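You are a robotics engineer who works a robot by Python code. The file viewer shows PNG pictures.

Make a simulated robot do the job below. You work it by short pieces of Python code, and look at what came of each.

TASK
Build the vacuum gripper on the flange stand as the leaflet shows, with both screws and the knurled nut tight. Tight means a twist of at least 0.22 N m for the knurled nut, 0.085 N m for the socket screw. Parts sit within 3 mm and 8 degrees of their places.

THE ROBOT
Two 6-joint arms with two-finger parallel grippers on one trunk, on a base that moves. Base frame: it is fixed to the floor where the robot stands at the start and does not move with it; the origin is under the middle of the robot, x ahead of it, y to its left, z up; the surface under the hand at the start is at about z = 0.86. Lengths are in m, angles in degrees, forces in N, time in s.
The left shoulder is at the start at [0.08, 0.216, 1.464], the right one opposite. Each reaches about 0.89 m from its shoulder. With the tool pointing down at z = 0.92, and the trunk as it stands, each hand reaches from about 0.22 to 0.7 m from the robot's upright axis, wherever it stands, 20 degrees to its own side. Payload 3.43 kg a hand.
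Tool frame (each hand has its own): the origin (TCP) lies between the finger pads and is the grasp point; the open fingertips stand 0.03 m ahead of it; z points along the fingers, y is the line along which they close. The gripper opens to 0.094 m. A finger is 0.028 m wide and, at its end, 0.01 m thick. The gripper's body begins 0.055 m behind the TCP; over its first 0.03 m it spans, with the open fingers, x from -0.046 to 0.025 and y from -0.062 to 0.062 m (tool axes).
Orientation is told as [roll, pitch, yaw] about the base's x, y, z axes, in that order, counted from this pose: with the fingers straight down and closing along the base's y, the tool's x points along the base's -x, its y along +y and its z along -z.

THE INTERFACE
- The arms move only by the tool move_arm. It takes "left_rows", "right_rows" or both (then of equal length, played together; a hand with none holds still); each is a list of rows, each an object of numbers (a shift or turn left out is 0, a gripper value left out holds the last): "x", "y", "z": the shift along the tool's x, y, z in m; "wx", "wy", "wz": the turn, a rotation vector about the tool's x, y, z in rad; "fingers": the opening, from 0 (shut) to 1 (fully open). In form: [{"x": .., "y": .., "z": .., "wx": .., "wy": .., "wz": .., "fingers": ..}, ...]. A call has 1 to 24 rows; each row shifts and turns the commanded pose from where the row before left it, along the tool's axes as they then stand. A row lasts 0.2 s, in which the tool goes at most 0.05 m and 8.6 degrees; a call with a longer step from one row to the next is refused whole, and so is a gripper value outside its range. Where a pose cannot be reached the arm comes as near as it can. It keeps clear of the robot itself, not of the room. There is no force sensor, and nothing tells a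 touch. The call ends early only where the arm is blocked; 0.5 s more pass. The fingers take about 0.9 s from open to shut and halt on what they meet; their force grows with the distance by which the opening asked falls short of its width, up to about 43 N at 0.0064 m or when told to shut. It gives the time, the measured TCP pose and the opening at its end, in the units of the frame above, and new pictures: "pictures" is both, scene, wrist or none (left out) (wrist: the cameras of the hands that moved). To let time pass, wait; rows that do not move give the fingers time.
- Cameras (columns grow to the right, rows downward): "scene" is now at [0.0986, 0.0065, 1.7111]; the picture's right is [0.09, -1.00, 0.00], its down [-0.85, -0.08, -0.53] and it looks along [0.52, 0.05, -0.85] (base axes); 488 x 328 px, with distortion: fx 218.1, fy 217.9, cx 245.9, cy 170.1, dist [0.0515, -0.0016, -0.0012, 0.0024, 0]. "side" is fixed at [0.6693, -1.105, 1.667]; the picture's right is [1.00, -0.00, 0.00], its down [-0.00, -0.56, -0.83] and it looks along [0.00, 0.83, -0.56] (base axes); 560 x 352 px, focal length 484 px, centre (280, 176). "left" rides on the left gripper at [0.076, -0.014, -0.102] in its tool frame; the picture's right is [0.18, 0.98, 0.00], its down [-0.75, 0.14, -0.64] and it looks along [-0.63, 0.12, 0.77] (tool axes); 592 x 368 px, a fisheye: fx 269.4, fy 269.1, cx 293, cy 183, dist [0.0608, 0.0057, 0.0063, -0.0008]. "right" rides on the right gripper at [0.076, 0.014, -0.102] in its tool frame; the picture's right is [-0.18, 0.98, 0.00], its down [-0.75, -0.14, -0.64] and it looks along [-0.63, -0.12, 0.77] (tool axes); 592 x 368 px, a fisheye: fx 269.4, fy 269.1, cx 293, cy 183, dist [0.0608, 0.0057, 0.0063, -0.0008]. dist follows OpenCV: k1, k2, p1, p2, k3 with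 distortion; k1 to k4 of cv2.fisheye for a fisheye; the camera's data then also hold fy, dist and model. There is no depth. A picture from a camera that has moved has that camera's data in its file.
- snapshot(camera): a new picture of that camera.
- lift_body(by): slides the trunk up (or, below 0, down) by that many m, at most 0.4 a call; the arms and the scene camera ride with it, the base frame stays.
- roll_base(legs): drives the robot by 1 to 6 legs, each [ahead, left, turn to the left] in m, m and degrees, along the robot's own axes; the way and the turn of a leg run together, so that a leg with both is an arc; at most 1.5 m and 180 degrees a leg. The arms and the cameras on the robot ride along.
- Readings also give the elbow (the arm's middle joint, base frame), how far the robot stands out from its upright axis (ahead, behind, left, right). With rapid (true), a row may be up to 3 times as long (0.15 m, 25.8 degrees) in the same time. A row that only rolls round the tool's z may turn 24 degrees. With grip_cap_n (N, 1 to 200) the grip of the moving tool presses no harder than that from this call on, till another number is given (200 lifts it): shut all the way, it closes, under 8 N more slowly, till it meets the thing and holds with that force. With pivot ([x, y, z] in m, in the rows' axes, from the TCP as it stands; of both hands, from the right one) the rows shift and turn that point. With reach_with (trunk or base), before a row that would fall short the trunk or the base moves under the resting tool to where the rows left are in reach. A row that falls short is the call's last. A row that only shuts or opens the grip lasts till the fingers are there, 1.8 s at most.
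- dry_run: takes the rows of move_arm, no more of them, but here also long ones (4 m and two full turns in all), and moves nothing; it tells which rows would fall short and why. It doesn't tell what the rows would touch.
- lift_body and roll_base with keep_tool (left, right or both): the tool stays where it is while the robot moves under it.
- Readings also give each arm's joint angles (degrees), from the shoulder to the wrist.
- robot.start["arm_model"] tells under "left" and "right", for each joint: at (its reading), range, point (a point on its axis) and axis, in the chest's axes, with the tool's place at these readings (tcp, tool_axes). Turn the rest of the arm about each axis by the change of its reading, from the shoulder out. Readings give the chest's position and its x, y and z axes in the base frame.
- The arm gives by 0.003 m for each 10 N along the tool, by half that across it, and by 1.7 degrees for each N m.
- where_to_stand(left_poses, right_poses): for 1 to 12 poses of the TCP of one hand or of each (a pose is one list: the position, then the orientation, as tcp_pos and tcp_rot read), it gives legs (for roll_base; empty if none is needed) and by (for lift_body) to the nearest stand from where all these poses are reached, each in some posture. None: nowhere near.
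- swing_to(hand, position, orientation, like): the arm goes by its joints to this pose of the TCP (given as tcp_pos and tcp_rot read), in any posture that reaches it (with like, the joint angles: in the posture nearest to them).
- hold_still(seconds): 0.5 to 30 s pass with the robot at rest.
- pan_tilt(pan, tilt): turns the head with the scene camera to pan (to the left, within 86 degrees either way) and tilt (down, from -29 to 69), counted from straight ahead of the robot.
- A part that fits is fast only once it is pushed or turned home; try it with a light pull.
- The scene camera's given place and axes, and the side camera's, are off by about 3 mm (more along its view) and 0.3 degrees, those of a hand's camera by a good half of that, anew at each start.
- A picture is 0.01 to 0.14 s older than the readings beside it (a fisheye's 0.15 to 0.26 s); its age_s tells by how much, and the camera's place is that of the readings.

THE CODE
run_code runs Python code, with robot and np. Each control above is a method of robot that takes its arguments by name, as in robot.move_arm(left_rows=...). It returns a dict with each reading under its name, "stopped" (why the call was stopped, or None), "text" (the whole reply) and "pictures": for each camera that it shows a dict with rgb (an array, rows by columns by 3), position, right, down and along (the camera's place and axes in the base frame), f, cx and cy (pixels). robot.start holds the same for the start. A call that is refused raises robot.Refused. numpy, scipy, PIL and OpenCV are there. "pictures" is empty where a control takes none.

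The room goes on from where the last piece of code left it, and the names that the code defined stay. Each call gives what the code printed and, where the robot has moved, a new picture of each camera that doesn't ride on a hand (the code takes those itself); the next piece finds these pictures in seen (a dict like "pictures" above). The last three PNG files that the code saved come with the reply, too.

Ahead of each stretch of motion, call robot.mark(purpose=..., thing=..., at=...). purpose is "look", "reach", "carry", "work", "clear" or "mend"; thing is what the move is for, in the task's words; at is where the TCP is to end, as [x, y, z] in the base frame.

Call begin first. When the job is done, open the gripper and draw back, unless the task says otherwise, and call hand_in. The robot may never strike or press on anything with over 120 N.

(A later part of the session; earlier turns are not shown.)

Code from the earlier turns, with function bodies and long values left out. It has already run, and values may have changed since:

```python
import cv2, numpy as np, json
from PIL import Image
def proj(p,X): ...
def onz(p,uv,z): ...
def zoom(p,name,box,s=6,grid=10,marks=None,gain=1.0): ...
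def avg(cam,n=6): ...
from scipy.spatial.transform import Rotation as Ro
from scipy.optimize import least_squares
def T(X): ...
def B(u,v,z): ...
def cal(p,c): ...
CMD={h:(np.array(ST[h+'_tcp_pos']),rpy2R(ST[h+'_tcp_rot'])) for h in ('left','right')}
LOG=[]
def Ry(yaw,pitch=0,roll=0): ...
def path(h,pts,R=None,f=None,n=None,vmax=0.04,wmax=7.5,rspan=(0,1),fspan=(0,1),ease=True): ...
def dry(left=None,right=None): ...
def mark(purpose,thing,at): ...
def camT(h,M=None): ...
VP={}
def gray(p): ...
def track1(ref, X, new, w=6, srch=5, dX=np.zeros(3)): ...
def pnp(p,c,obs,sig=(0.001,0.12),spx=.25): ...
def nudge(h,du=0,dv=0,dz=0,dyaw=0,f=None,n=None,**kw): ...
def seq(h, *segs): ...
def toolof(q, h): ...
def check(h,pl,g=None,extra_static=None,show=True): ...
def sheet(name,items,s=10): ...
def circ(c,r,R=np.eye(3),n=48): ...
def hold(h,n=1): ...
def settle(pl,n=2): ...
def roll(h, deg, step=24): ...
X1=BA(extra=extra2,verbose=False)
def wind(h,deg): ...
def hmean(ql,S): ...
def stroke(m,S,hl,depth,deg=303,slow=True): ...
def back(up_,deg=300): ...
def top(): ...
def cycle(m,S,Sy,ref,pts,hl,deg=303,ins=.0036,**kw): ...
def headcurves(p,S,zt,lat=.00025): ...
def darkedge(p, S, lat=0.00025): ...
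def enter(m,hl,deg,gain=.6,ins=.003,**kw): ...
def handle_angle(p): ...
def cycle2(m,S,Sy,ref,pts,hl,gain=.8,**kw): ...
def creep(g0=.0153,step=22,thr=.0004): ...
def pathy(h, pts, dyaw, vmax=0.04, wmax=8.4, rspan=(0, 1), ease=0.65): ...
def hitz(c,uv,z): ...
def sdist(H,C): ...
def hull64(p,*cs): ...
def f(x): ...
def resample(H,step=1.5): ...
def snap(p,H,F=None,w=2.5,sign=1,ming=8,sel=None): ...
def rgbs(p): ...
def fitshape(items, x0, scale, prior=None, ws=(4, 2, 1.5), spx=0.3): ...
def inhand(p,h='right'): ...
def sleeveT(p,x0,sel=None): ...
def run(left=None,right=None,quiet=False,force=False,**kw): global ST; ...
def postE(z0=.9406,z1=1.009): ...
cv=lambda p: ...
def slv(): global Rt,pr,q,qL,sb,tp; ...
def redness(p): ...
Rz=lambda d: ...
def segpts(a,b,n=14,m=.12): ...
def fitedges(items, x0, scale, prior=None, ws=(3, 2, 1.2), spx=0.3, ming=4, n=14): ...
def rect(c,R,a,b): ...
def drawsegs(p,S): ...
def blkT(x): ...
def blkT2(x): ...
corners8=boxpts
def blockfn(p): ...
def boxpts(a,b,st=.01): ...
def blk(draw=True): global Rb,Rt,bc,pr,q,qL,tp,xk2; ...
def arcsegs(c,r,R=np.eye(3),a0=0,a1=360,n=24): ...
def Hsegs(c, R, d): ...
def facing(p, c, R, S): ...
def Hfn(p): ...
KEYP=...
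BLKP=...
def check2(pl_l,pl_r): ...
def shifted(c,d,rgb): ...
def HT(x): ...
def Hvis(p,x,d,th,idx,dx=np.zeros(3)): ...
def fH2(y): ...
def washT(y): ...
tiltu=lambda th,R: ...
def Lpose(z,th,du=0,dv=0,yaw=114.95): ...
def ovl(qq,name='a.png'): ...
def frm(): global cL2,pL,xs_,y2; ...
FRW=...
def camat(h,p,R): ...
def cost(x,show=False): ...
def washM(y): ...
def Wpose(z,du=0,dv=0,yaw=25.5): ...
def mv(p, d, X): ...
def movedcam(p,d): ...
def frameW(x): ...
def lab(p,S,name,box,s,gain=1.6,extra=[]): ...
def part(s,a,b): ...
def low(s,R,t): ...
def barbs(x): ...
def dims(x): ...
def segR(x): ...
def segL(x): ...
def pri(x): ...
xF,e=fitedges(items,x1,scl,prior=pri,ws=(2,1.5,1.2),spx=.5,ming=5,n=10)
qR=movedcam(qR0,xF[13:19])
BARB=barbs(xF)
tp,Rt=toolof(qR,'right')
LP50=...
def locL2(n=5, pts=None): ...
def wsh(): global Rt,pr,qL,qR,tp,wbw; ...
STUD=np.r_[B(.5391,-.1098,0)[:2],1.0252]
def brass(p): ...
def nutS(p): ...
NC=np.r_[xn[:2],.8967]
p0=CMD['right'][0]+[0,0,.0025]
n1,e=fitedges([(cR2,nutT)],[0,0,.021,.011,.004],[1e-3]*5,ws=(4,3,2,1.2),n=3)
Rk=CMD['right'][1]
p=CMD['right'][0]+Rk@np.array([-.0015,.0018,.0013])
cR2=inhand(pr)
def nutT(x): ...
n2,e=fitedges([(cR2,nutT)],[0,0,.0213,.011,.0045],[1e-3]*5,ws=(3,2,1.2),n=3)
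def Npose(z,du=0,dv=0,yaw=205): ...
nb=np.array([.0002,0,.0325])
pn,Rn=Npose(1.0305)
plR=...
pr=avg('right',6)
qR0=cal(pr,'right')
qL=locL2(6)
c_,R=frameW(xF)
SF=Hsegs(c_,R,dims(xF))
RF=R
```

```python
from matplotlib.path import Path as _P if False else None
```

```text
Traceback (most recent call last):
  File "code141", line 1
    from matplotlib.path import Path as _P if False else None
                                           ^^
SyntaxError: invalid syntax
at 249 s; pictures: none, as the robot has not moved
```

```python
def handmask(g):
    # the fingers and rail as the right camera sees them
    m=np.zeros((368,592),np.uint8); c=camT('right')
    for sg in (1,-1):
        for a,b in (((-.015,g/2-.001,.01),(.015,g/2+.012,.031)),((-.015,g/2-.001,-.055),(.015,g/2+.02,.012))):
            P_=corners8((np.array(a)+b)/2*[1,sg,1],np.eye(3),(np.array(b)-a)/2); cv2.fillConvexPoly(m,np.round(hull64(c,P_)).astype(np.int32),1)
    cv2.fillConvexPoly(m,np.array([[100,300],[134,237],[447,199],[480,260],[520,368],[80,368]],np.int32),1); return m
def locF(p,g=.03,held=None,others=[],ws=(3,2,1.2),quiet=False):
    q0=cal(p,'right'); m=handmask(g)
    if held is not None: cv2.fillConvexPoly(m,np.round(hull64(camT('right'),held)).astype(np.int32),1)
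    for b in BARB.values(): cv2.fillConvexPoly(m,np.round(hull64(q0,circ(b,.004),circ(b-[0,0,.010],.004),circ(b-[0,0,.0145],.0085),circ(b-[0,0,.010],.0085))).astype(np.int32),1)
    for o in others+[circ(np.r_[STUD[:2],1.027],.016),circ(np.r_[STUD[:2],1.012],.016)]: cv2.fillConvexPoly(m,np.round(hull64(q0,o)).astype(np.int32),1)
    m=cv2.dilate(m,np.ones((7,7),np.uint8)); fc=facing(q0,xF[:3],RF,SF); S=[]
    for i in range(12):
        s=low(SF[i],RF,xF[12]*fc[i]); L=np.linalg.norm(s[1]-s[0]); n=max(1,int(L/.012))
        for j in range(n):
            t=part(s,j/n,(j+1)/n); mid=(t[0]+t[1])/2
            if i in (5,11) and abs((mid-xF[:3])@RF[:,0])<.036: continue
            if fc[i] and i in (0,4,6,10) and abs((mid-xF[:3])@RF[:,1])<.024: continue
            uv=np.round(proj(q0,np.array([t[0],mid,t[1]]))).astype(int)
            if (uv<3).any() or (uv[:,0]>588).any() or (uv[:,1]>364).any() or m[uv[:,1],uv[:,0]].any(): continue
            S.append(t)
    d,e=fitedges([(q0,lambda d:[(mv(q0,d,a),mv(q0,d,b)) for a,b in S])],np.zeros(6),[1e-3]*6,prior=lambda d:np.r_[d[:3]/.001,d[3:]/.0015],ws=ws,spx=.5,ming=8,n=4)
    q=movedcam(q0,d)
    if not quiet: print('edges',len(e),'rms',np.round(np.sqrt(np.mean([x[3]**2 for x in e])),2),'d',np.round(d*1e3,1))
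    q['S']=S; return q
NUTP=lambda c_,R=np.eye(3):np.vstack([circ(c_,.0155,R),circ(c_-R[:,2]*.014,.0155,R)])
def nutv(yaw=205):
    global pr,qR,qL,tp,Rt,nbw
    pr=avg('right',6); qL=locL2(6); qR=locF(pr,.029,NUTP(nb+[0,0,.002])); tp,Rt=toolof(qR,'right'); nbw=tp+Rt@nb
    print('tool',T(tp),np.round(Ro.from_matrix(Rt@CMD['right'][1].T).as_rotvec(degrees=True),2),'nut bottom',T(nbw),'off mm',np.round(T(nbw-STUD)*1e3,2))
    cv=lambda q:[proj(q,circ(nbw+[0,0,z],.015)) for z in (0,.012)]+[proj(q,circ(STUD,.00327))]
    sheet('a.png',[(qL,np.array([70,65,140,125]),cv(qL),1.4),(qL,np.array([70,65,140,125]),[],1.4)],11)
    sheet('b.png',[(qR,np.array([150,10,430,200]),cv(qR)+drawsegs(qR,qR['S']),1.2)],5)
nutv()
```

```text
left picture shift [ 0.09 -0.67]
edges 16 rms 0.11 d [ 0.1 -0.2  0.9  0.1  0.2  0.7]
tool [ 0.5391 -0.1099  1.064 ] [0.12 0.34 0.32] nut bottom [ 0.5392 -0.1097  1.0315] off mm [0.08 0.08 6.26]
at 249 s; pictures: a.png, b.png
```

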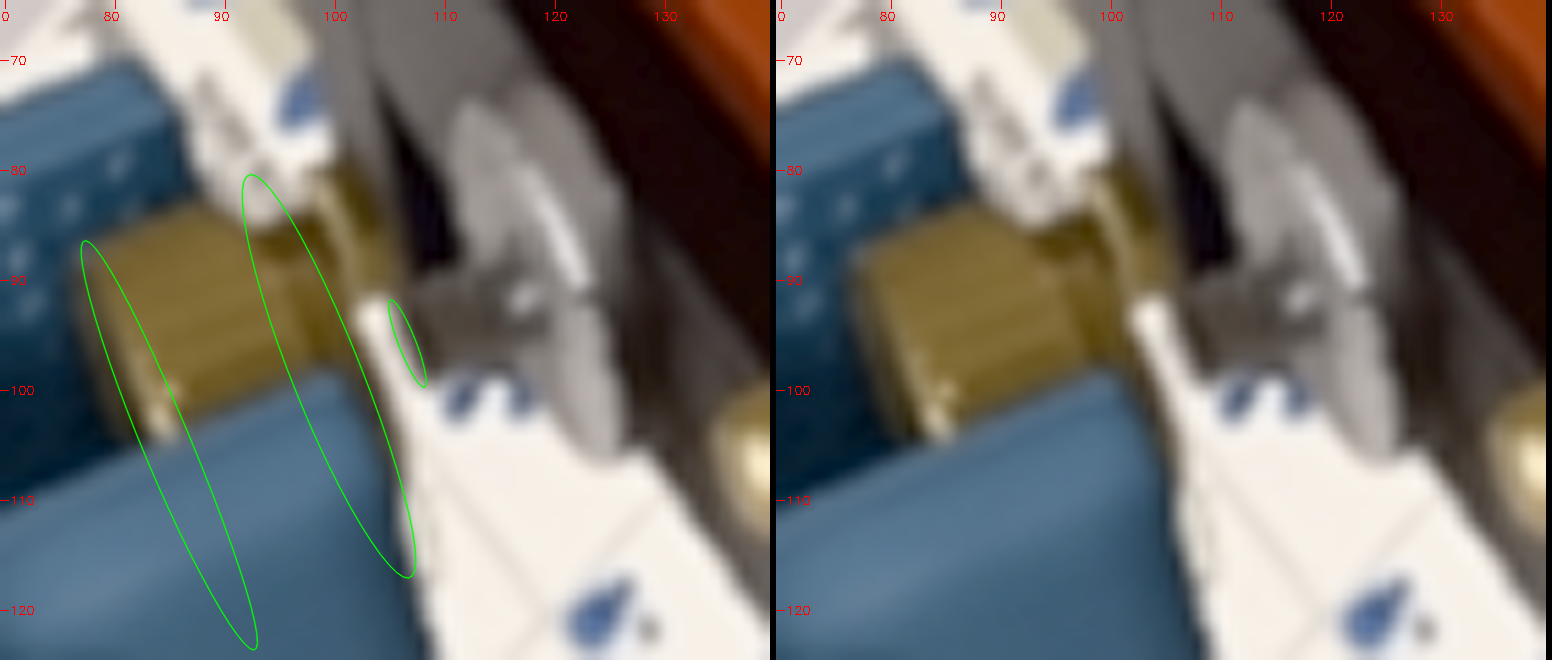

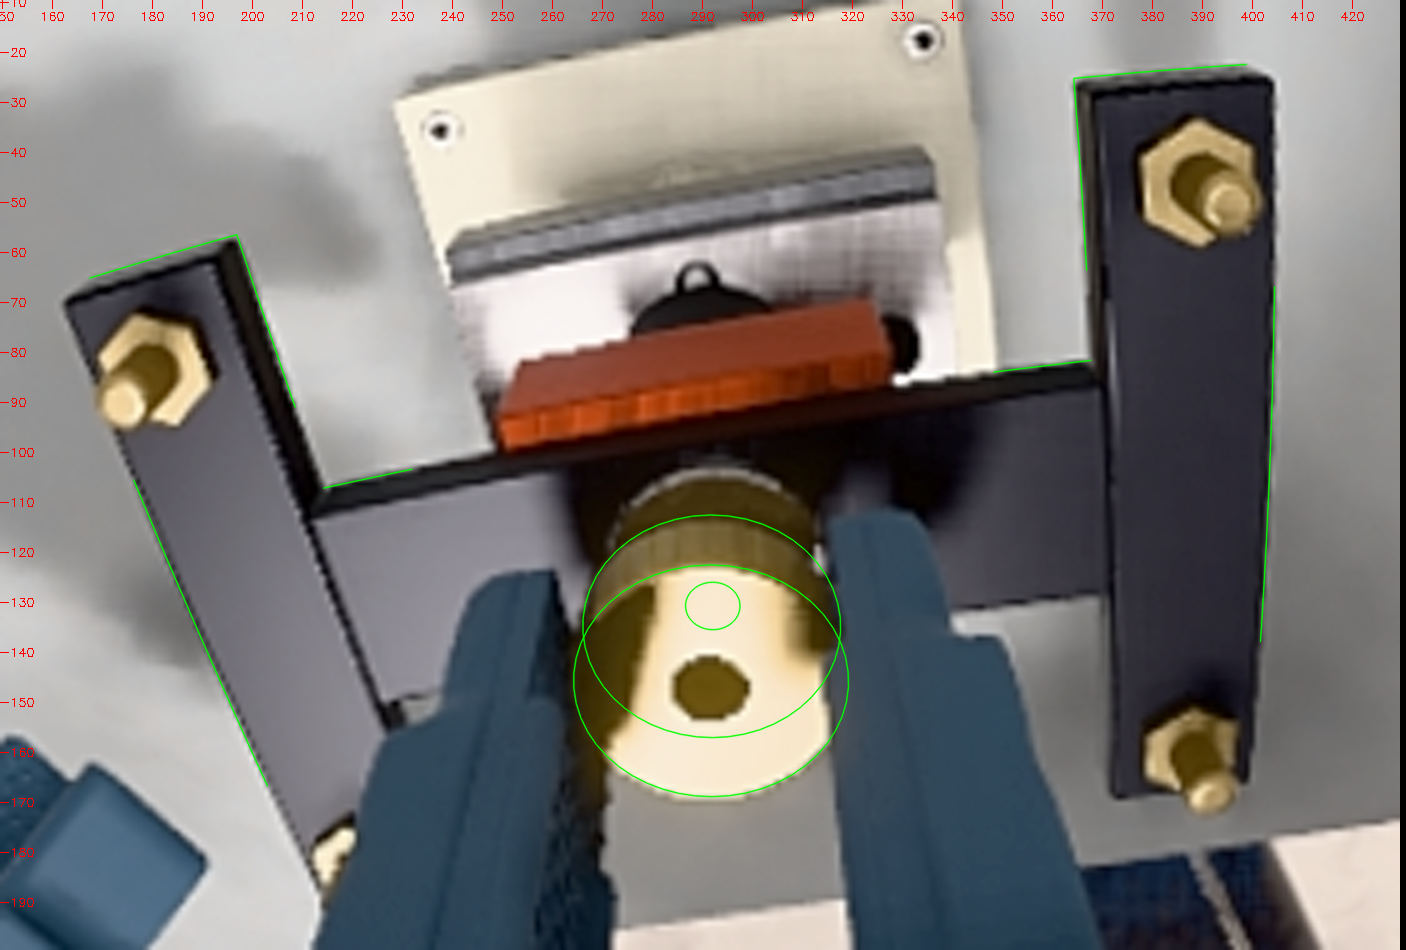

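```python
nb=np.array([.0002,0,.035]); VP['right55']=qR
run(right=settle(nudge('right',dz=-.0062,n=3),2))
def nutv():
    global pr,qR,qL,tp,Rt,nbw
    pr=avg('right',6); qL=locL2(6); qR=locF(pr,.029,NUTP(nb)); tp,Rt=toolof(qR,'right'); nbw=tp+Rt@nb
    print('tool',T(tp),'lag',np.round(Ro.from_matrix(Rt@CMD['right'][1].T).as_rotvec(degrees=True),2),'tool-cmd mm',np.round(T(tp-CMD['right'][0])*1e3,2),'nut bottom',T(nbw),'off mm',np.round(T(nbw-STUD)*1e3,2))
    cv=lambda q:[proj(q,circ(nbw+[0,0,z],r)) for z,r in ((0,.008),(.0045,.015),(.0145,.015))]
    sheet('a.png',[(qL,np.array([70,65,140,125]),cv(qL),1.4),(qL,np.array([70,65,140,125]),[],1.4)],11)
    sheet('b.png',[(qR,np.array([150,10,430,200]),cv(qR)[1:]+drawsegs(qR,qR['S']),1.2)],4)
nutv()
```

```text
right T [ 0.5374 -0.1095  1.0564] rot [-0.3, -0.2, -154.8] gap 0.029 err mm [-1.5  0.3 -0.4] deg [0.2 0.3 0.2] q [-47.9, 35.5, 0.0, 66.5, 0.3, -102.1, -131.1]
t 249.6 stopped None trunk [-0.838, 0.002]
left picture shift [ 0.32 -0.52]
edges 16 rms 0.15 d [0.3 0.5 1.2 0.4 0.1 0.4]
tool [ 0.5387 -0.11    1.0591] lag [0.08 0.25 0.23] tool-cmd mm [-0.16 -0.21  2.32] nut bottom [ 0.5388 -0.1099  1.0241] off mm [-0.28 -0.1  -1.09]
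at 250 s; pictures: scene, side, a.png, b.png
```

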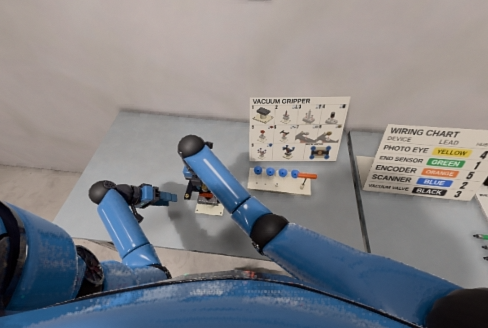

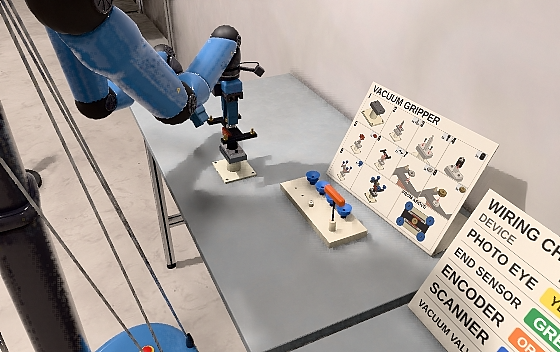

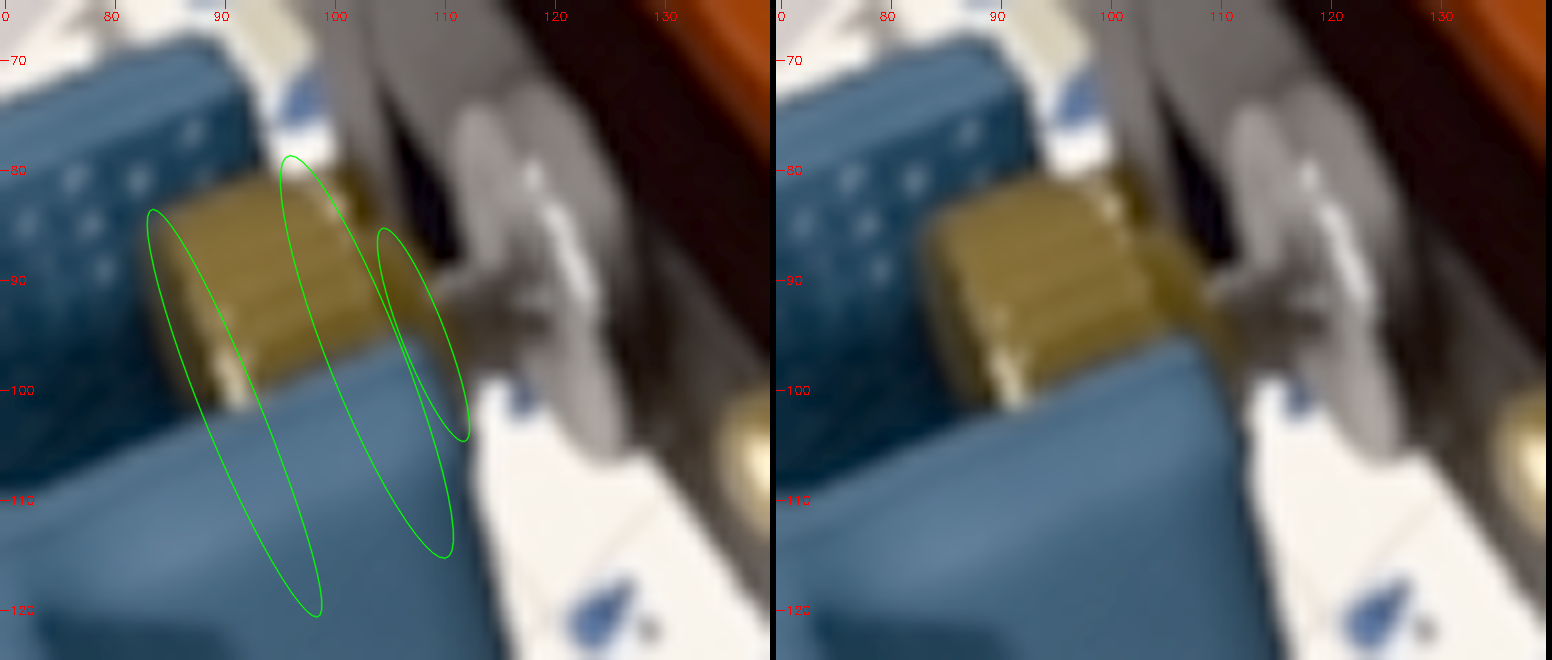

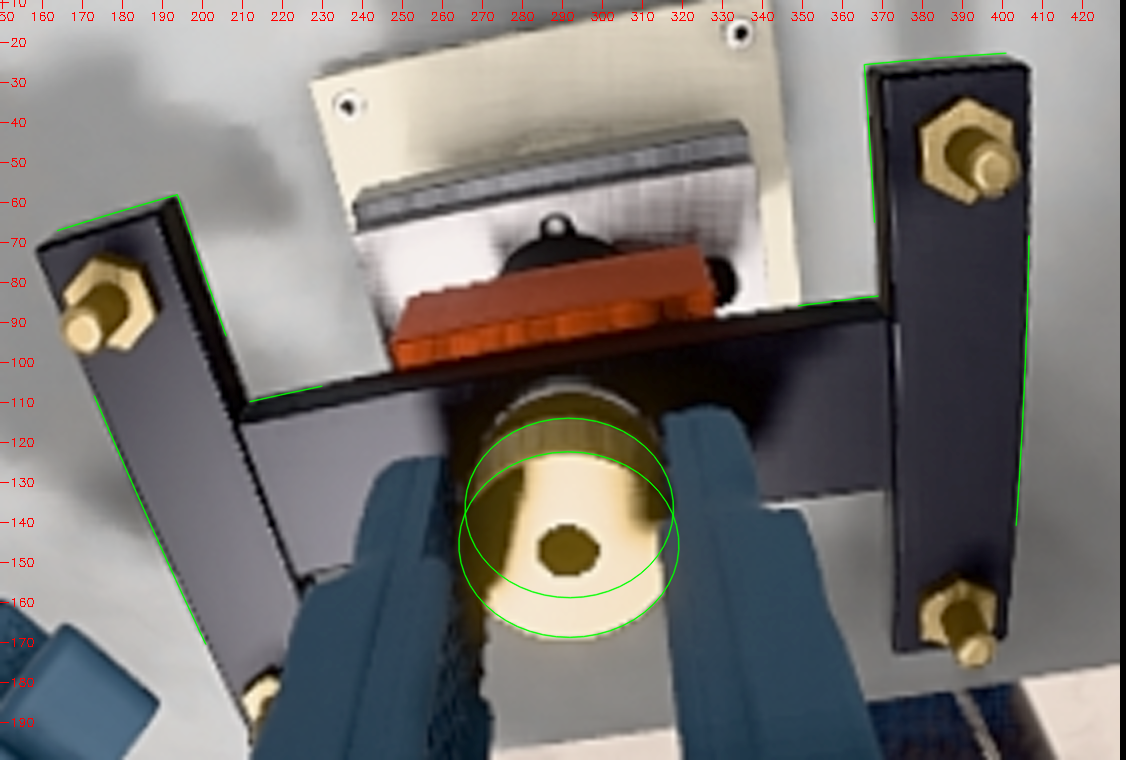

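```python
mark('work','knurled nut',CMD['right'][0]-[0,0,.0012])
run(right=seq('right',lambda:nudge('right',dz=-.0012,n=1),lambda:roll('right',-12,12),lambda:roll('right',-288,24),hold('right',2)))
nutv()
```

```text
right T [ 0.5381 -0.1097  1.056 ] rot [-0.3, 0.3, -94.5] gap 0.0274 err mm [-0.8  0.1  0.4] deg [0.3 0.3 0.5] q [-47.8, 35.4, 0.0, 66.7, 0.4, -101.8, 168.6]
t 252.9 stopped None trunk [-0.838, 0.002]
left picture shift [-0.24 -1.13]
edges 11 rms 0.26 d [-2.1  1.1 -0.4 -0.3  1.  20.5]
tool [ 0.5392 -0.109   1.0573] lag [0.36 0.47 1.79] tool-cmd mm [0.32 0.77 1.74] nut bottom [ 0.5391 -0.1085  1.0223] off mm [ 0.04  1.27 -2.86]
at 253 s; pictures: scene, side, a.png, b.png
```

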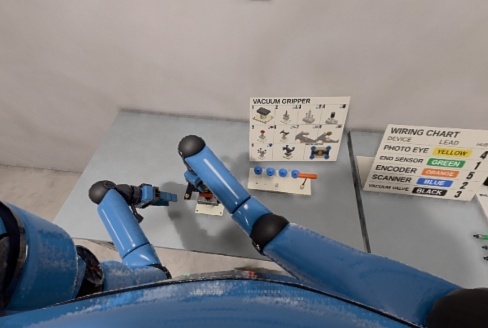

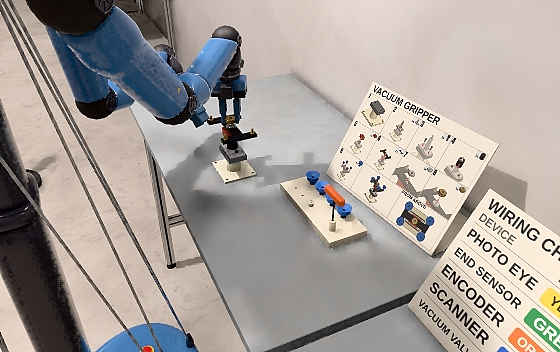

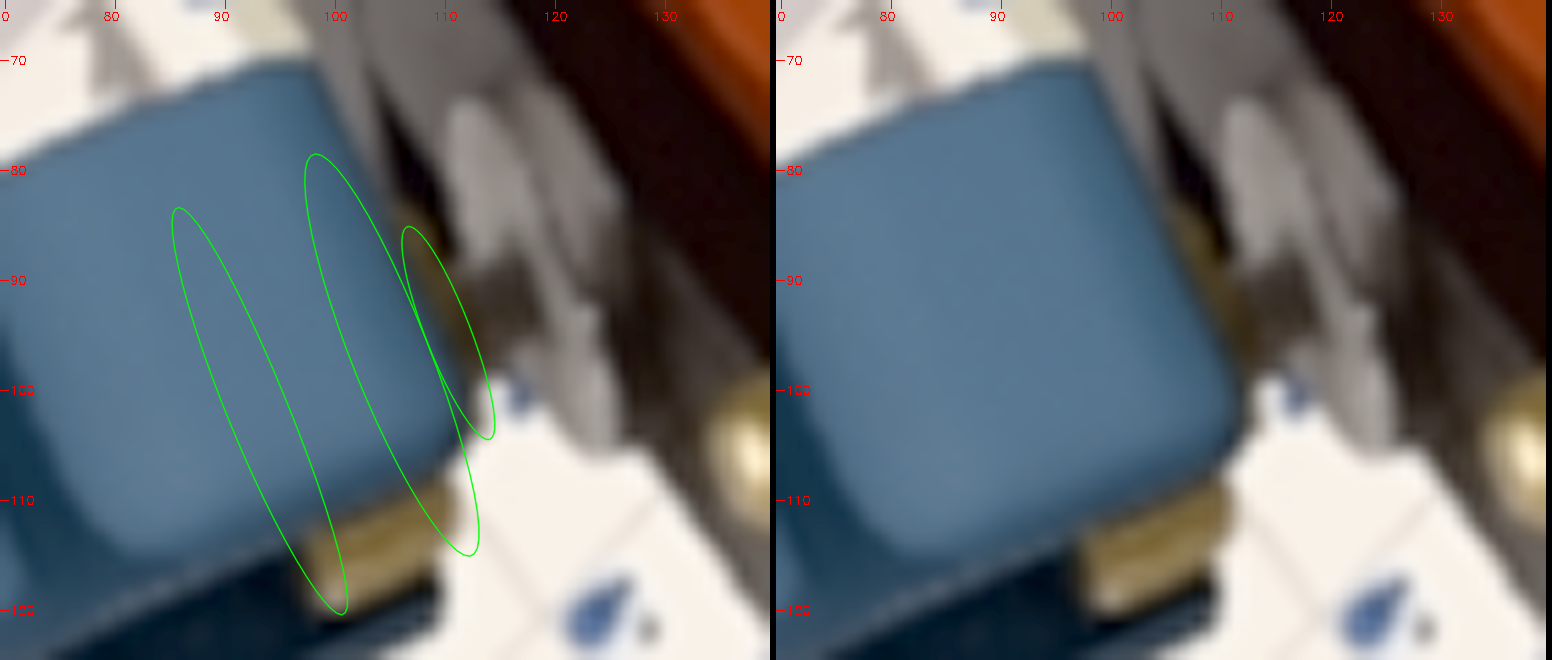

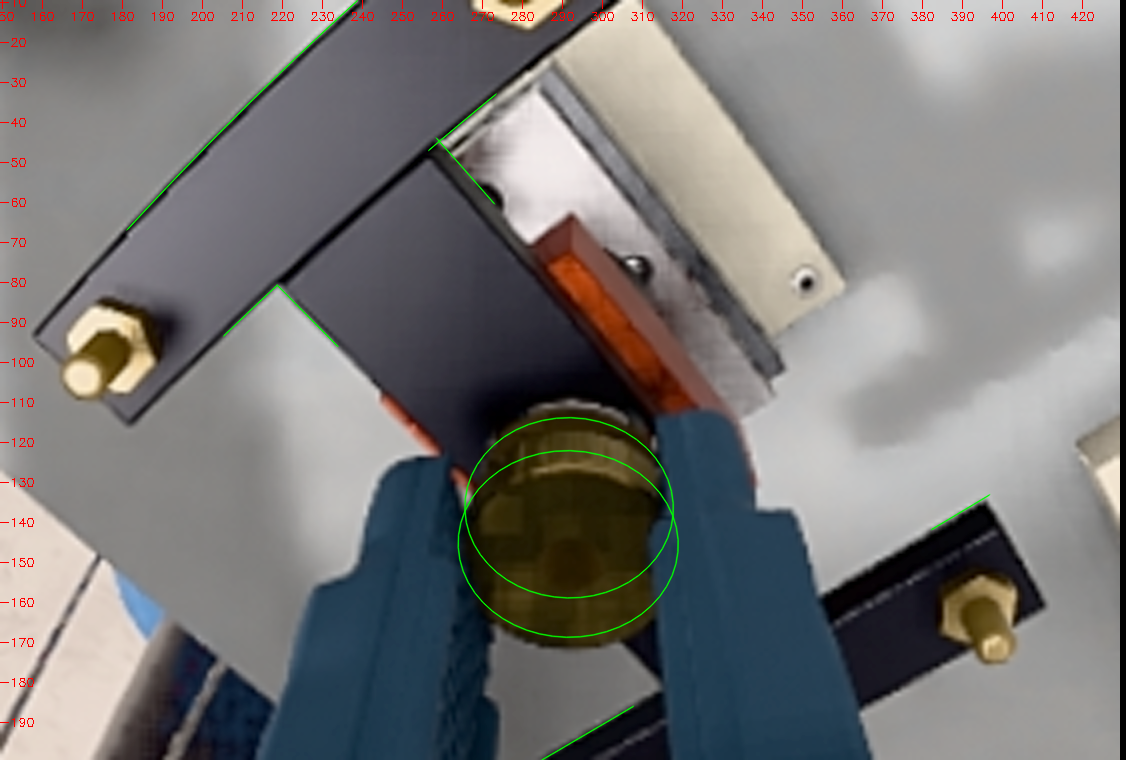

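```python
VP['right57']=qR; VP['left57']=qL
sheet('a.png',[(VP['right55'],np.array([255,95,330,185]),[],1.5),(qR,np.array([255,95,330,185]),[],2.0)],10)
a=VP['left53']['rgb'][0:200,50:330].astype(float); b=qL['rgb'][0:200,50:330].astype(float)
d=np.stack([a.mean(2),b.mean(2),b.mean(2)],-1); d=255*(d/255)**(1/1.5)
Image.fromarray(cv2.resize(d.astype(np.uint8),None,fx=5,fy=5,interpolation=cv2.INTER_CUBIC)).save('b.png')
o=dict(VP['left50']); o['rgb']=qL['rgb']; o2=dict(VP['left50']); o2['rgb']=VP['left53']['rgb']
for Xk in LP50+[onz(o,np.array(uv),z)[0] for uv,z in (((176,48),.945),((213,85),.945),((146,42),.977),((253,62),.93),((250,22),.93))]:
    uv,sc=track1(o2,Xk,o,5,3); print(T(Xk),np.round(uv-proj(o,Xk[None])[0],2),round(sc,2))
```

```text
[ 0.5006 -0.0471  1.0249] [-1.   -1.01] 0.99
[ 0.4988 -0.1724  1.0245] [-0.62 -0.59] 0.95
[ 0.5799 -0.0483  1.0247] [-0.84 -0.7 ] 0.99
[ 0.498  -0.057   0.8705] [-0.43 -0.6 ] 0.99
[ 0.5797 -0.058   0.8705] [-0.65 -0.58] 0.99
[ 0.4889 -0.058   1.0107] [-1.58 -0.96] 0.98
[ 0.4892 -0.0366  1.0108] [-1.44 -1.51] 0.95
[ 0.5915 -0.0381  1.0104] [-0.84 -0.55] 1.0
[ 0.5371 -0.1386  0.945 ] [-0.52 -0.64] 0.99
[ 0.538  -0.0767  0.945 ] [-0.83 -0.78] 0.99
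[ 0.52   -0.1359  0.977 ] [-0.58 -0.82] 1.0
[ 0.5032 -0.0536  0.93  ] [-0.67 -0.98] 0.99
[ 0.4763 -0.0674  0.93  ] [-0.4  -2.93] 0.97
at 253 s; pictures: a.png, b.png
```

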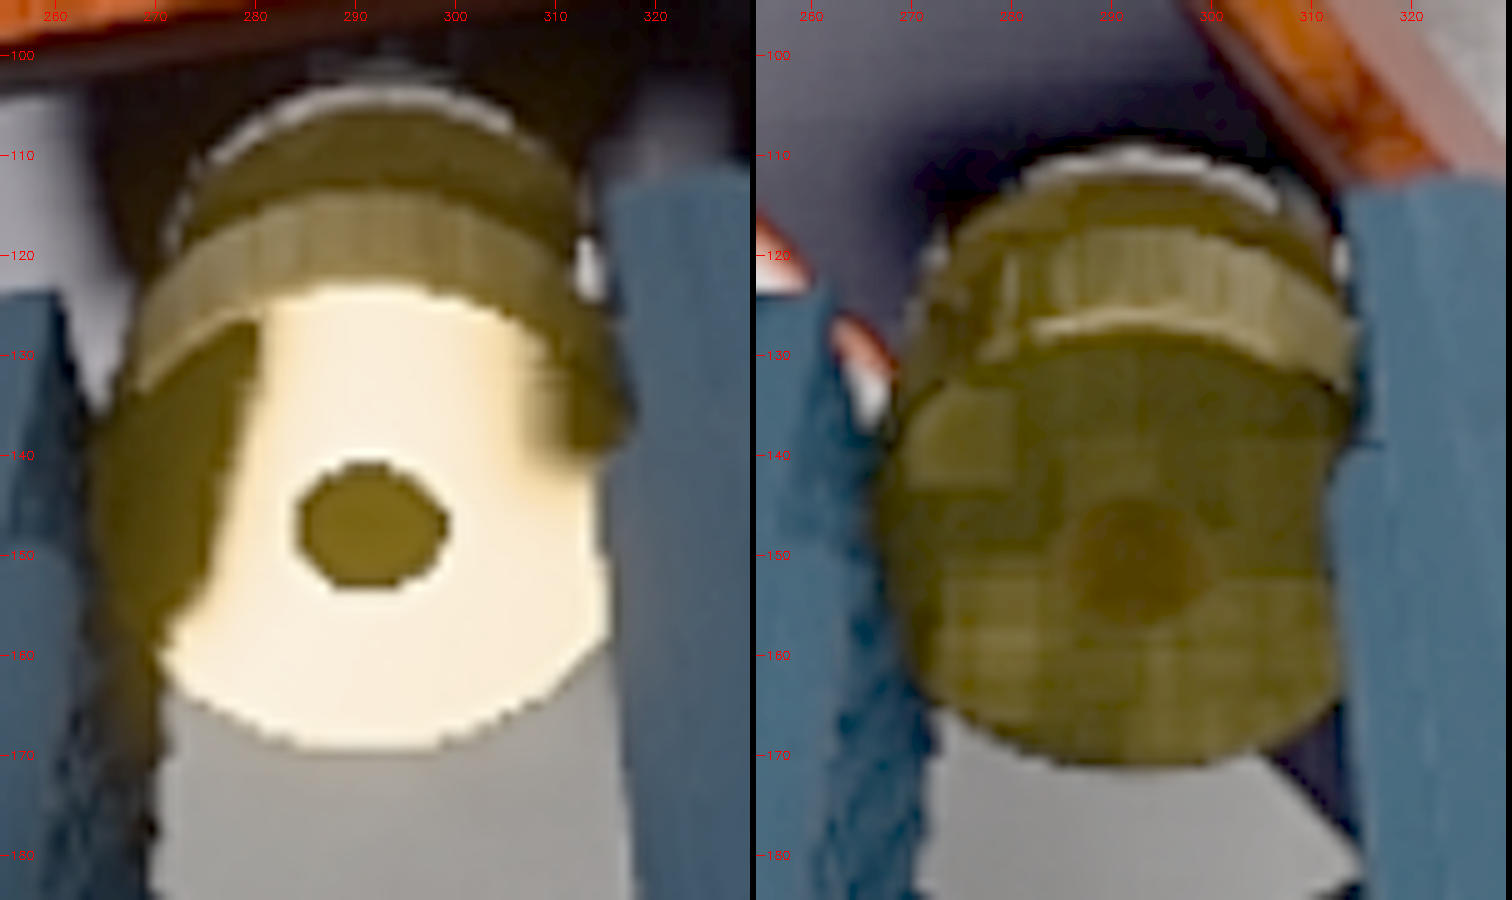

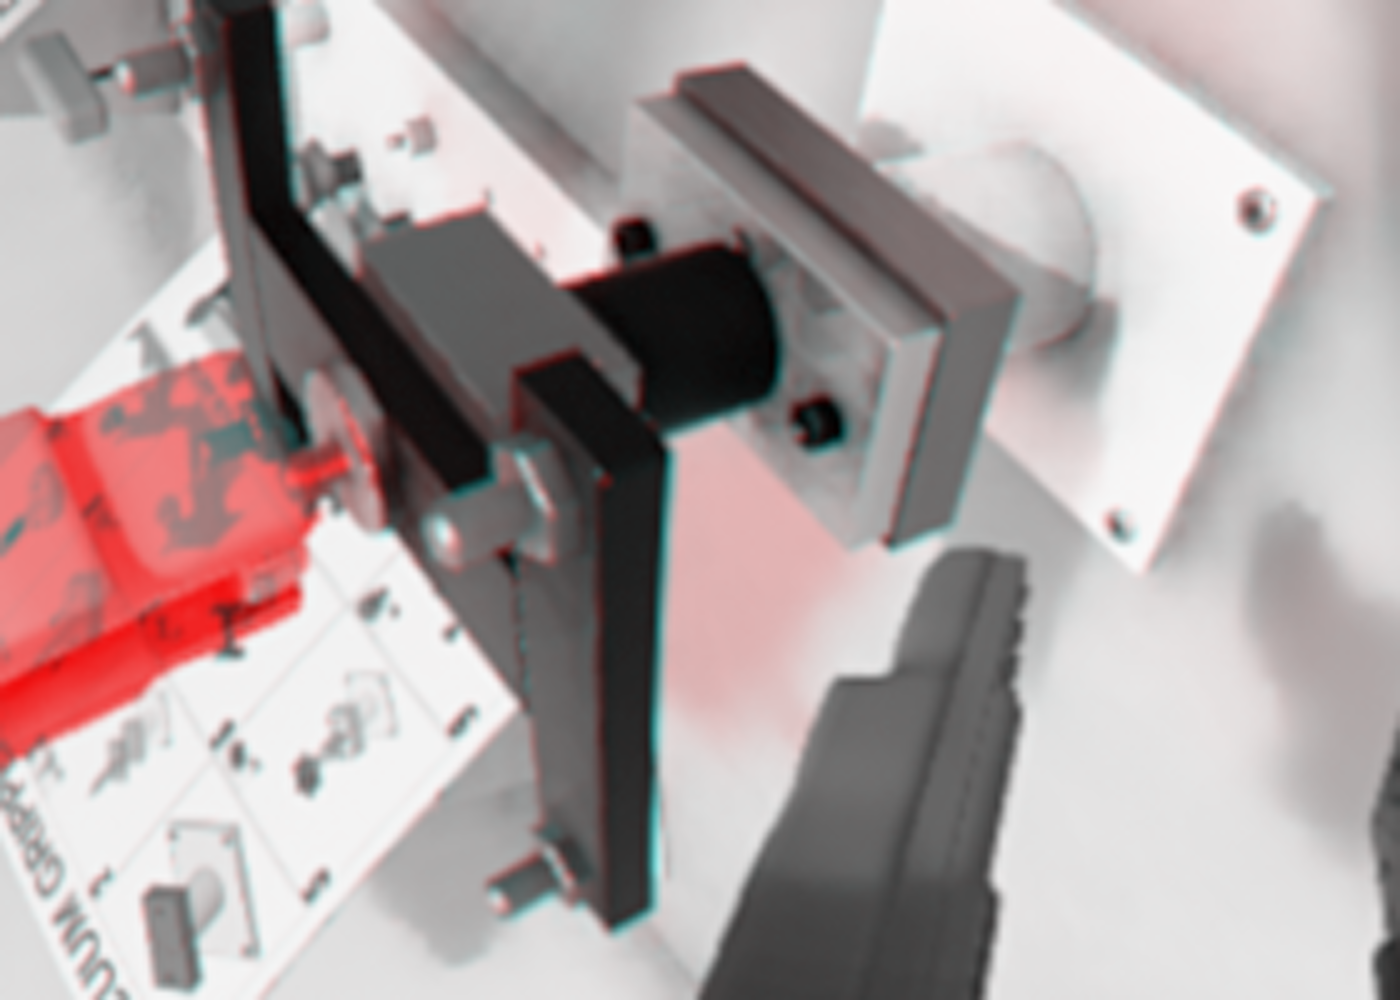

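```python
qR0=cal(pr,'right')
lab(qR0,SF[:12],'a.png',(100,0,480,230),4,extra=[proj(qR0,b[None]) for b in BARB.values()]+[proj(qR0,X1[k][None]) for k in ('bNR','bNL','bFR','bFL')]+drawsegs(qR0,[low(s,RF,xF[12]) for s in SF[:12]]))
zoom(qL,'b.png',(60,55,140,135),12,gain=1.6)
print(LOG[-1][1]['text'])
```

```text
time: 252.9
left_tcp_pos: [0.4217, 0.242, 0.9908]
left_tcp_rot: [-39.7, -6.6, 43.7]
left_finger_gap: 0.0418
left_joint angles: [43.5, 1.3, 0.0, 96.0, 39.9, -107.1, -19.6]
left_elbow: [0.205, 0.0247, 1.1423]
right_tcp_pos: [0.5329, 0.1326, 1.056]
right_tcp_rot: [-0.3, 0.3, -94.5]
right_finger_gap: 0.0274
right_joint angles: [-47.8, 35.4, 0.0, 66.7, 0.4, -101.8, 168.6]
right_elbow: [0.4448, -0.173, 1.229]
right joints allow a turn about the tool's z of: [0.0, -340.0]
trunk travel left (down, up): [-0.838, 0.002]
robot x, y, heading: [0.2149, -0.2452, 26.1]
stands out: [0.532, 0.407, 0.533, 0.327]
chest position: [0.2137, -0.2461, 1.5056]
chest axes: [[0.8978, 0.4405, -0.0007], [-0.4405, 0.8978, -0.0005], [0.0004, 0.0008, 1.0]]
head pan, tilt: [5.4, 58.3]
at 253 s; pictures: a.png, b.png
```

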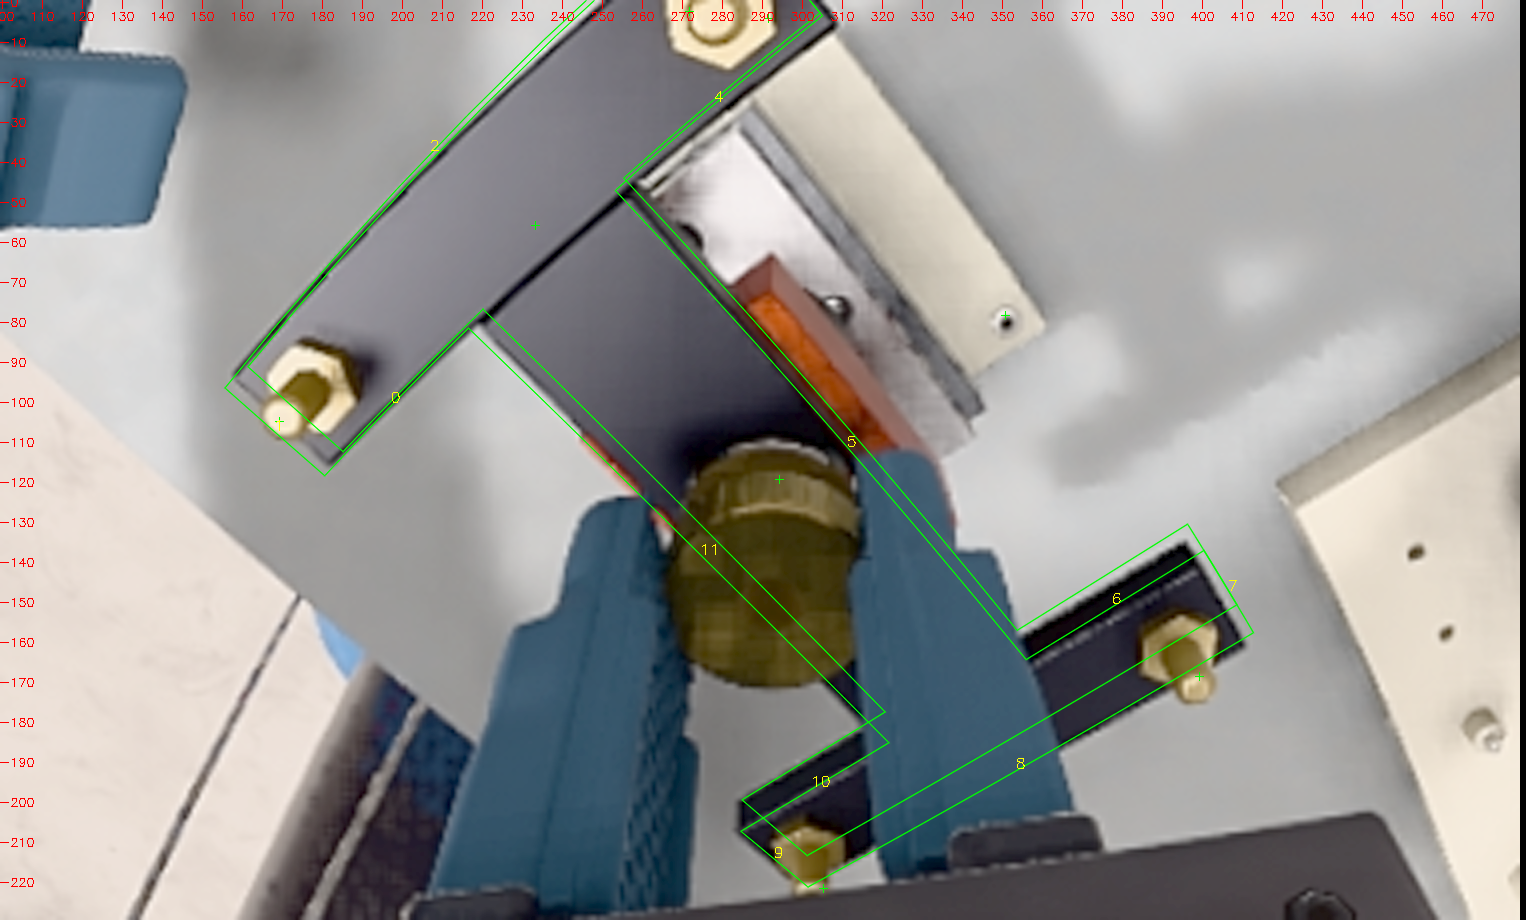

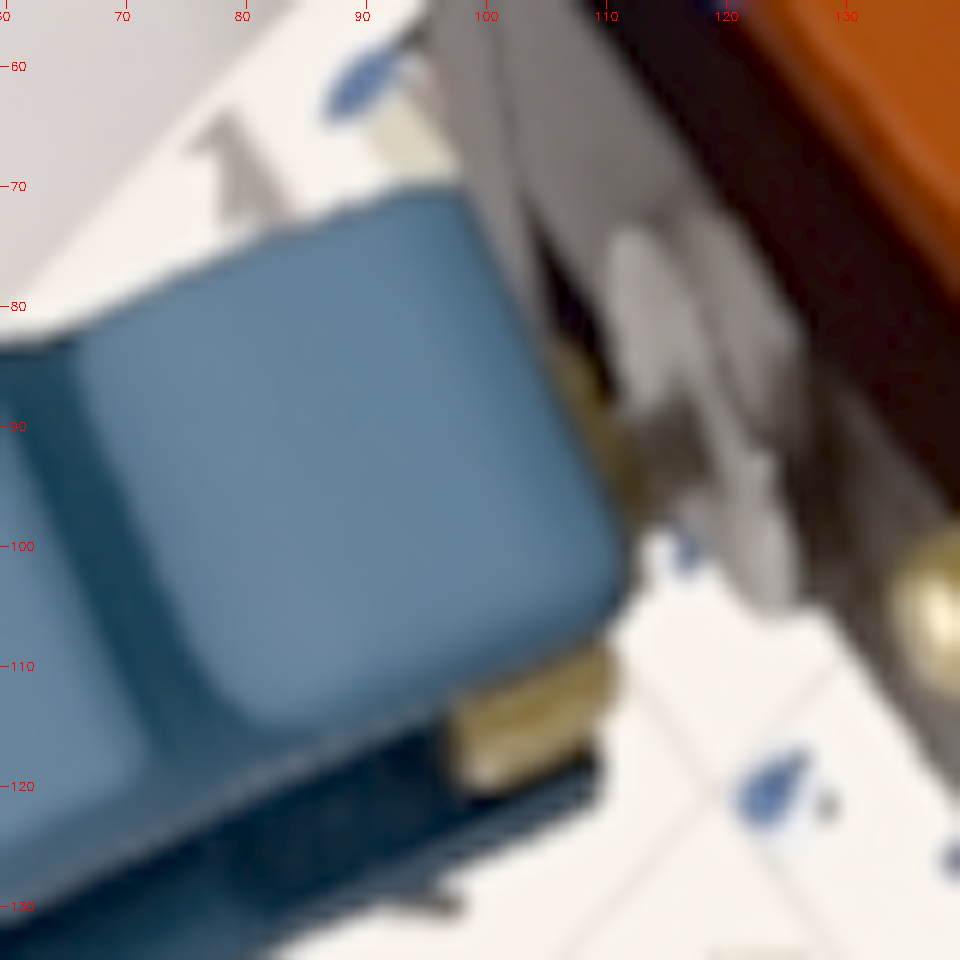

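```python
pr=avg('right',6); qR0=cal(pr,'right')
ks=['ch1','ch2','trayNL','cup1','cup2','bFR','cFR']
print([k for k in X1])
sheet('a.png',[(qR0,np.array([330,50,580,260]),[proj(qR0,X1[k][None]) for k in X1],1.0)],6)
for k in ks:
    for rv in ('right50','right46'):
        uv,sc=track1(VP[rv],X1[k],qR0,5,5); print(k,rv,np.round(proj(qR0,X1[k][None])[0],1),np.round(uv-proj(qR0,X1[k][None])[0],2),round(sc,2))
```

```text
['bNR', 'bNL', 'tNR', 'tNL', 'tFL', 'tFR', 'hR', 'hL', 'pinN', 'pinF', 'HNR', 'HNL', 'HFR', 'HFL', 'Hc', 'pNL', 'pNR', 'pFR', 'phL', 'phR', 'scr1', 'scr2', 'wash', 'cup1', 'cup2', 'cup3', 'cup4', 'keyhold', 'keyL', 'keyR', 'trayNL', 'trayNR', 'rNR', 'rNL', 'rFL', 'rFR', 'nut', 'slv', 'bFL', 'bFR', 'pFL', 'phN', 'stud', 'uNR', 'uNL', 'qhR', 'qhN', 'qNR', 'qFR', 'cNL', 'cFR', 'uFR', 'cNR', 'cFL', 'ahR', 'ahN', 'ahL', 'aNR', 'aNL', 'aFL', 'ahF', 'aFR', 'trayFR', 'sh2', 'ch4', 'ch2', 'ch1', 'ch3']
ch1 right50 [497.9 120.8] [-3.26  5.46] 0.92
ch1 right46 [497.9 120.8] [-2.38 -4.26] 0.61
ch2 right50 [505.6 151.3] [-3.81  4.86] 0.94
ch2 right46 [505.6 151.3] [-2.14 -1.49] 0.81
trayNL right50 [424.5 123.6] [4.78 1.85] 0.91
trayNL right46 [424.5 123.6] [-1.19  4.17] 0.94
cup1 right50 [501.7 124. ] [-0.82  3.16] 0.95
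cup1 right46 [501.7 124. ] [-1.21 -2.  ] 0.67
cup2 right50 [508.9 154.5] [-1.63  2.71] 0.98
cup2 right46 [508.9 154.5] [-5.54 -4.57] 0.86
bFR right50 [351.   78.3] [ 6.64 -8.47] 0.9
bFR right46 [351.   78.3] [-2.68  5.32] 0.27
cFR right50 [361.2  78.9] [ -7.48 -12.5 ] 0.84
cFR right46 [361.2  78.9] [ 2.26 -7.63] 0.77
at 253 s; pictures: a.png
```

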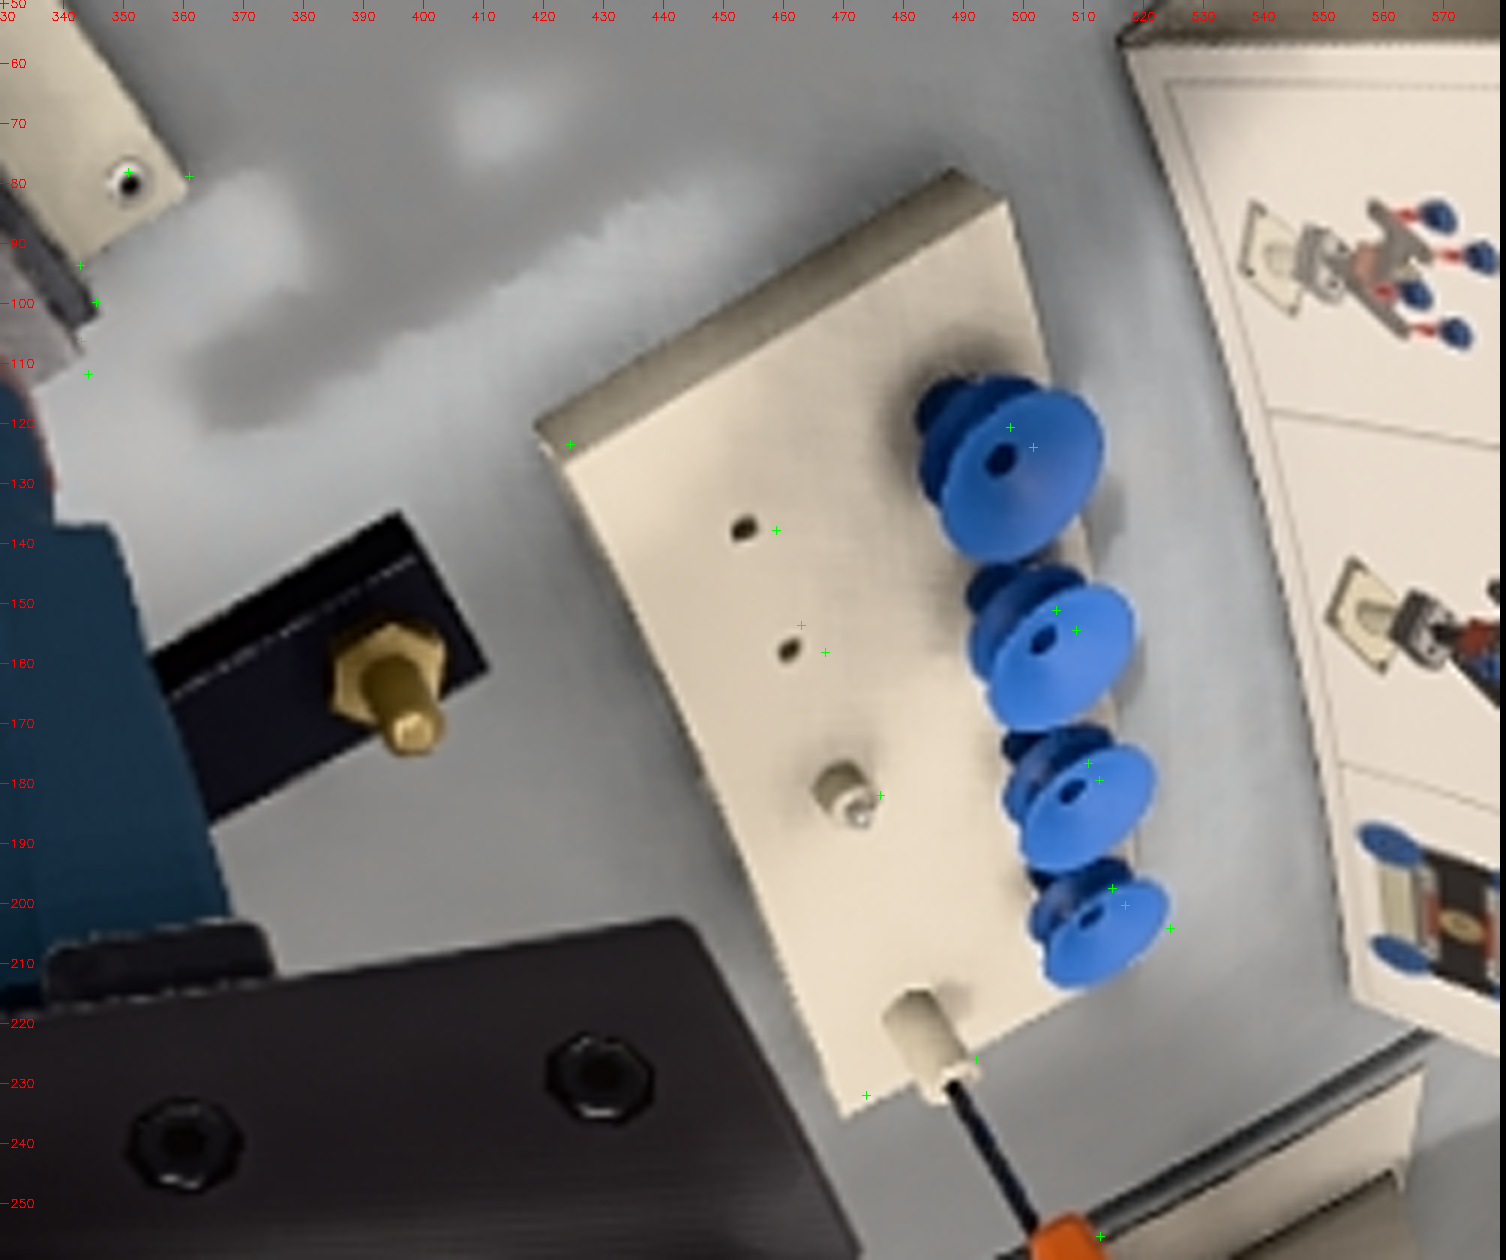

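```python
def blob(p,uv,r=5,ch=None,frac=.6):
    g=gray(p) if ch is None else ch; u,v=np.round(uv).astype(int); a=g[v-r:v+r+1,u-r:u+r+1]; w_=np.clip(a-(a.min()+frac*(a.max()-a.min())),0,None); yy,xx=np.mgrid[v-r:v+r+1,u-r:u+r+1]; return np.array([(w_*xx).sum(),(w_*yy).sum()])/w_.sum()
obs=[(BARB['NL'],np.array([170.5,103.3])),(BARB['FR'],np.array([398.2,171.4])),(X1['bFR'],np.array([351.2,80.1])),(X1['cFR'],np.array([361.,80.4])),(BARB['FL'],np.array([276.,0.]))][:4]
obs+=[(SF[7][0]*0+SF[7][1],np.array([411.,160.7])),(low(SF[7],RF,xF[12])[0],np.array([396.2,134.7])),(SF[1][0],np.array([181.6,115.6])),(SF[1][1],np.array([157.6,93.2])),(X1['trayNR'],np.array([470.4,235.7]))]
q,res,d=pnp(pr,'right',obs,sig=(.001,.15),spx=.3); print(res,np.round(d*1e3,1))
def pnp2(p,obs,sy=2.):
    q0=cal(p,'right'); Xs=np.array([o[0] for o in obs]); uv=np.array([o[1] for o in obs]); tp0=toolof(q0,'right')[0]
    def cam(d):
        R=Ro.from_rotvec(d[3:]); return movedcam(q0,np.r_[d[:3]+R.apply(q0['position']-tp0)-(q0['position']-tp0),d[3:]])
    s=least_squares(lambda d:np.r_[d[:3]/.0015,d[3:5]/.004,d[5]/np.radians(sy),(proj(cam(d),Xs)-uv).ravel()/.3],np.zeros(6),x_scale=1e-3,loss='soft_l1',f_scale=2)
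    return cam(s.x),np.round(s.fun[6:]*.3,2),s.x
q,res,d=pnp2(pr,obs); print(res,np.round(d*1e3,1))
tp,Rt=toolof(q,'right'); print('tool',T(tp),np.round(Ro.from_matrix(Rt@CMD['right'][1].T).as_rotvec(degrees=True),2))
cv=lambda q_,z:[proj(q_,circ(np.r_[STUD[:2],z+dz_],r)) for dz_,r in ((0,.008),(.0045,.0147),(.0145,.0147),(.0145,.0043))]
sheet('a.png',[(q,np.array([255,100,330,180]),cv(q,1.0238)[1:]+[proj(q,circ(np.r_[STUD[:2],1.0148],.014))],2.0),(qL,np.array([80,65,135,130]),cv(qL,1.0238),1.6)],11)
```

```text
[ 0.19 -0.67 -0.34 -0.1   0.36 -0.07  0.69  0.48  0.55 -0.07 -0.36 -1.37 -0.07  0.82 -0.44  0.73 -0.09 -0.01] [ -0.9  -0.3  -0.9  -0.7   8.9 -21.6]
[ 0.27 -0.85 -0.25 -0.    0.25 -0.09  0.56  0.48  0.58  0.03 -0.27 -1.27 -0.06  0.67 -0.46  0.51 -0.64 -0.05] [ 0.1  0.7  0.5  0.3  5.4 24.4]
tool [ 0.5399 -0.1093  1.0582] [0.39 0.72 2.02]
at 253 s; pictures: a.png
```

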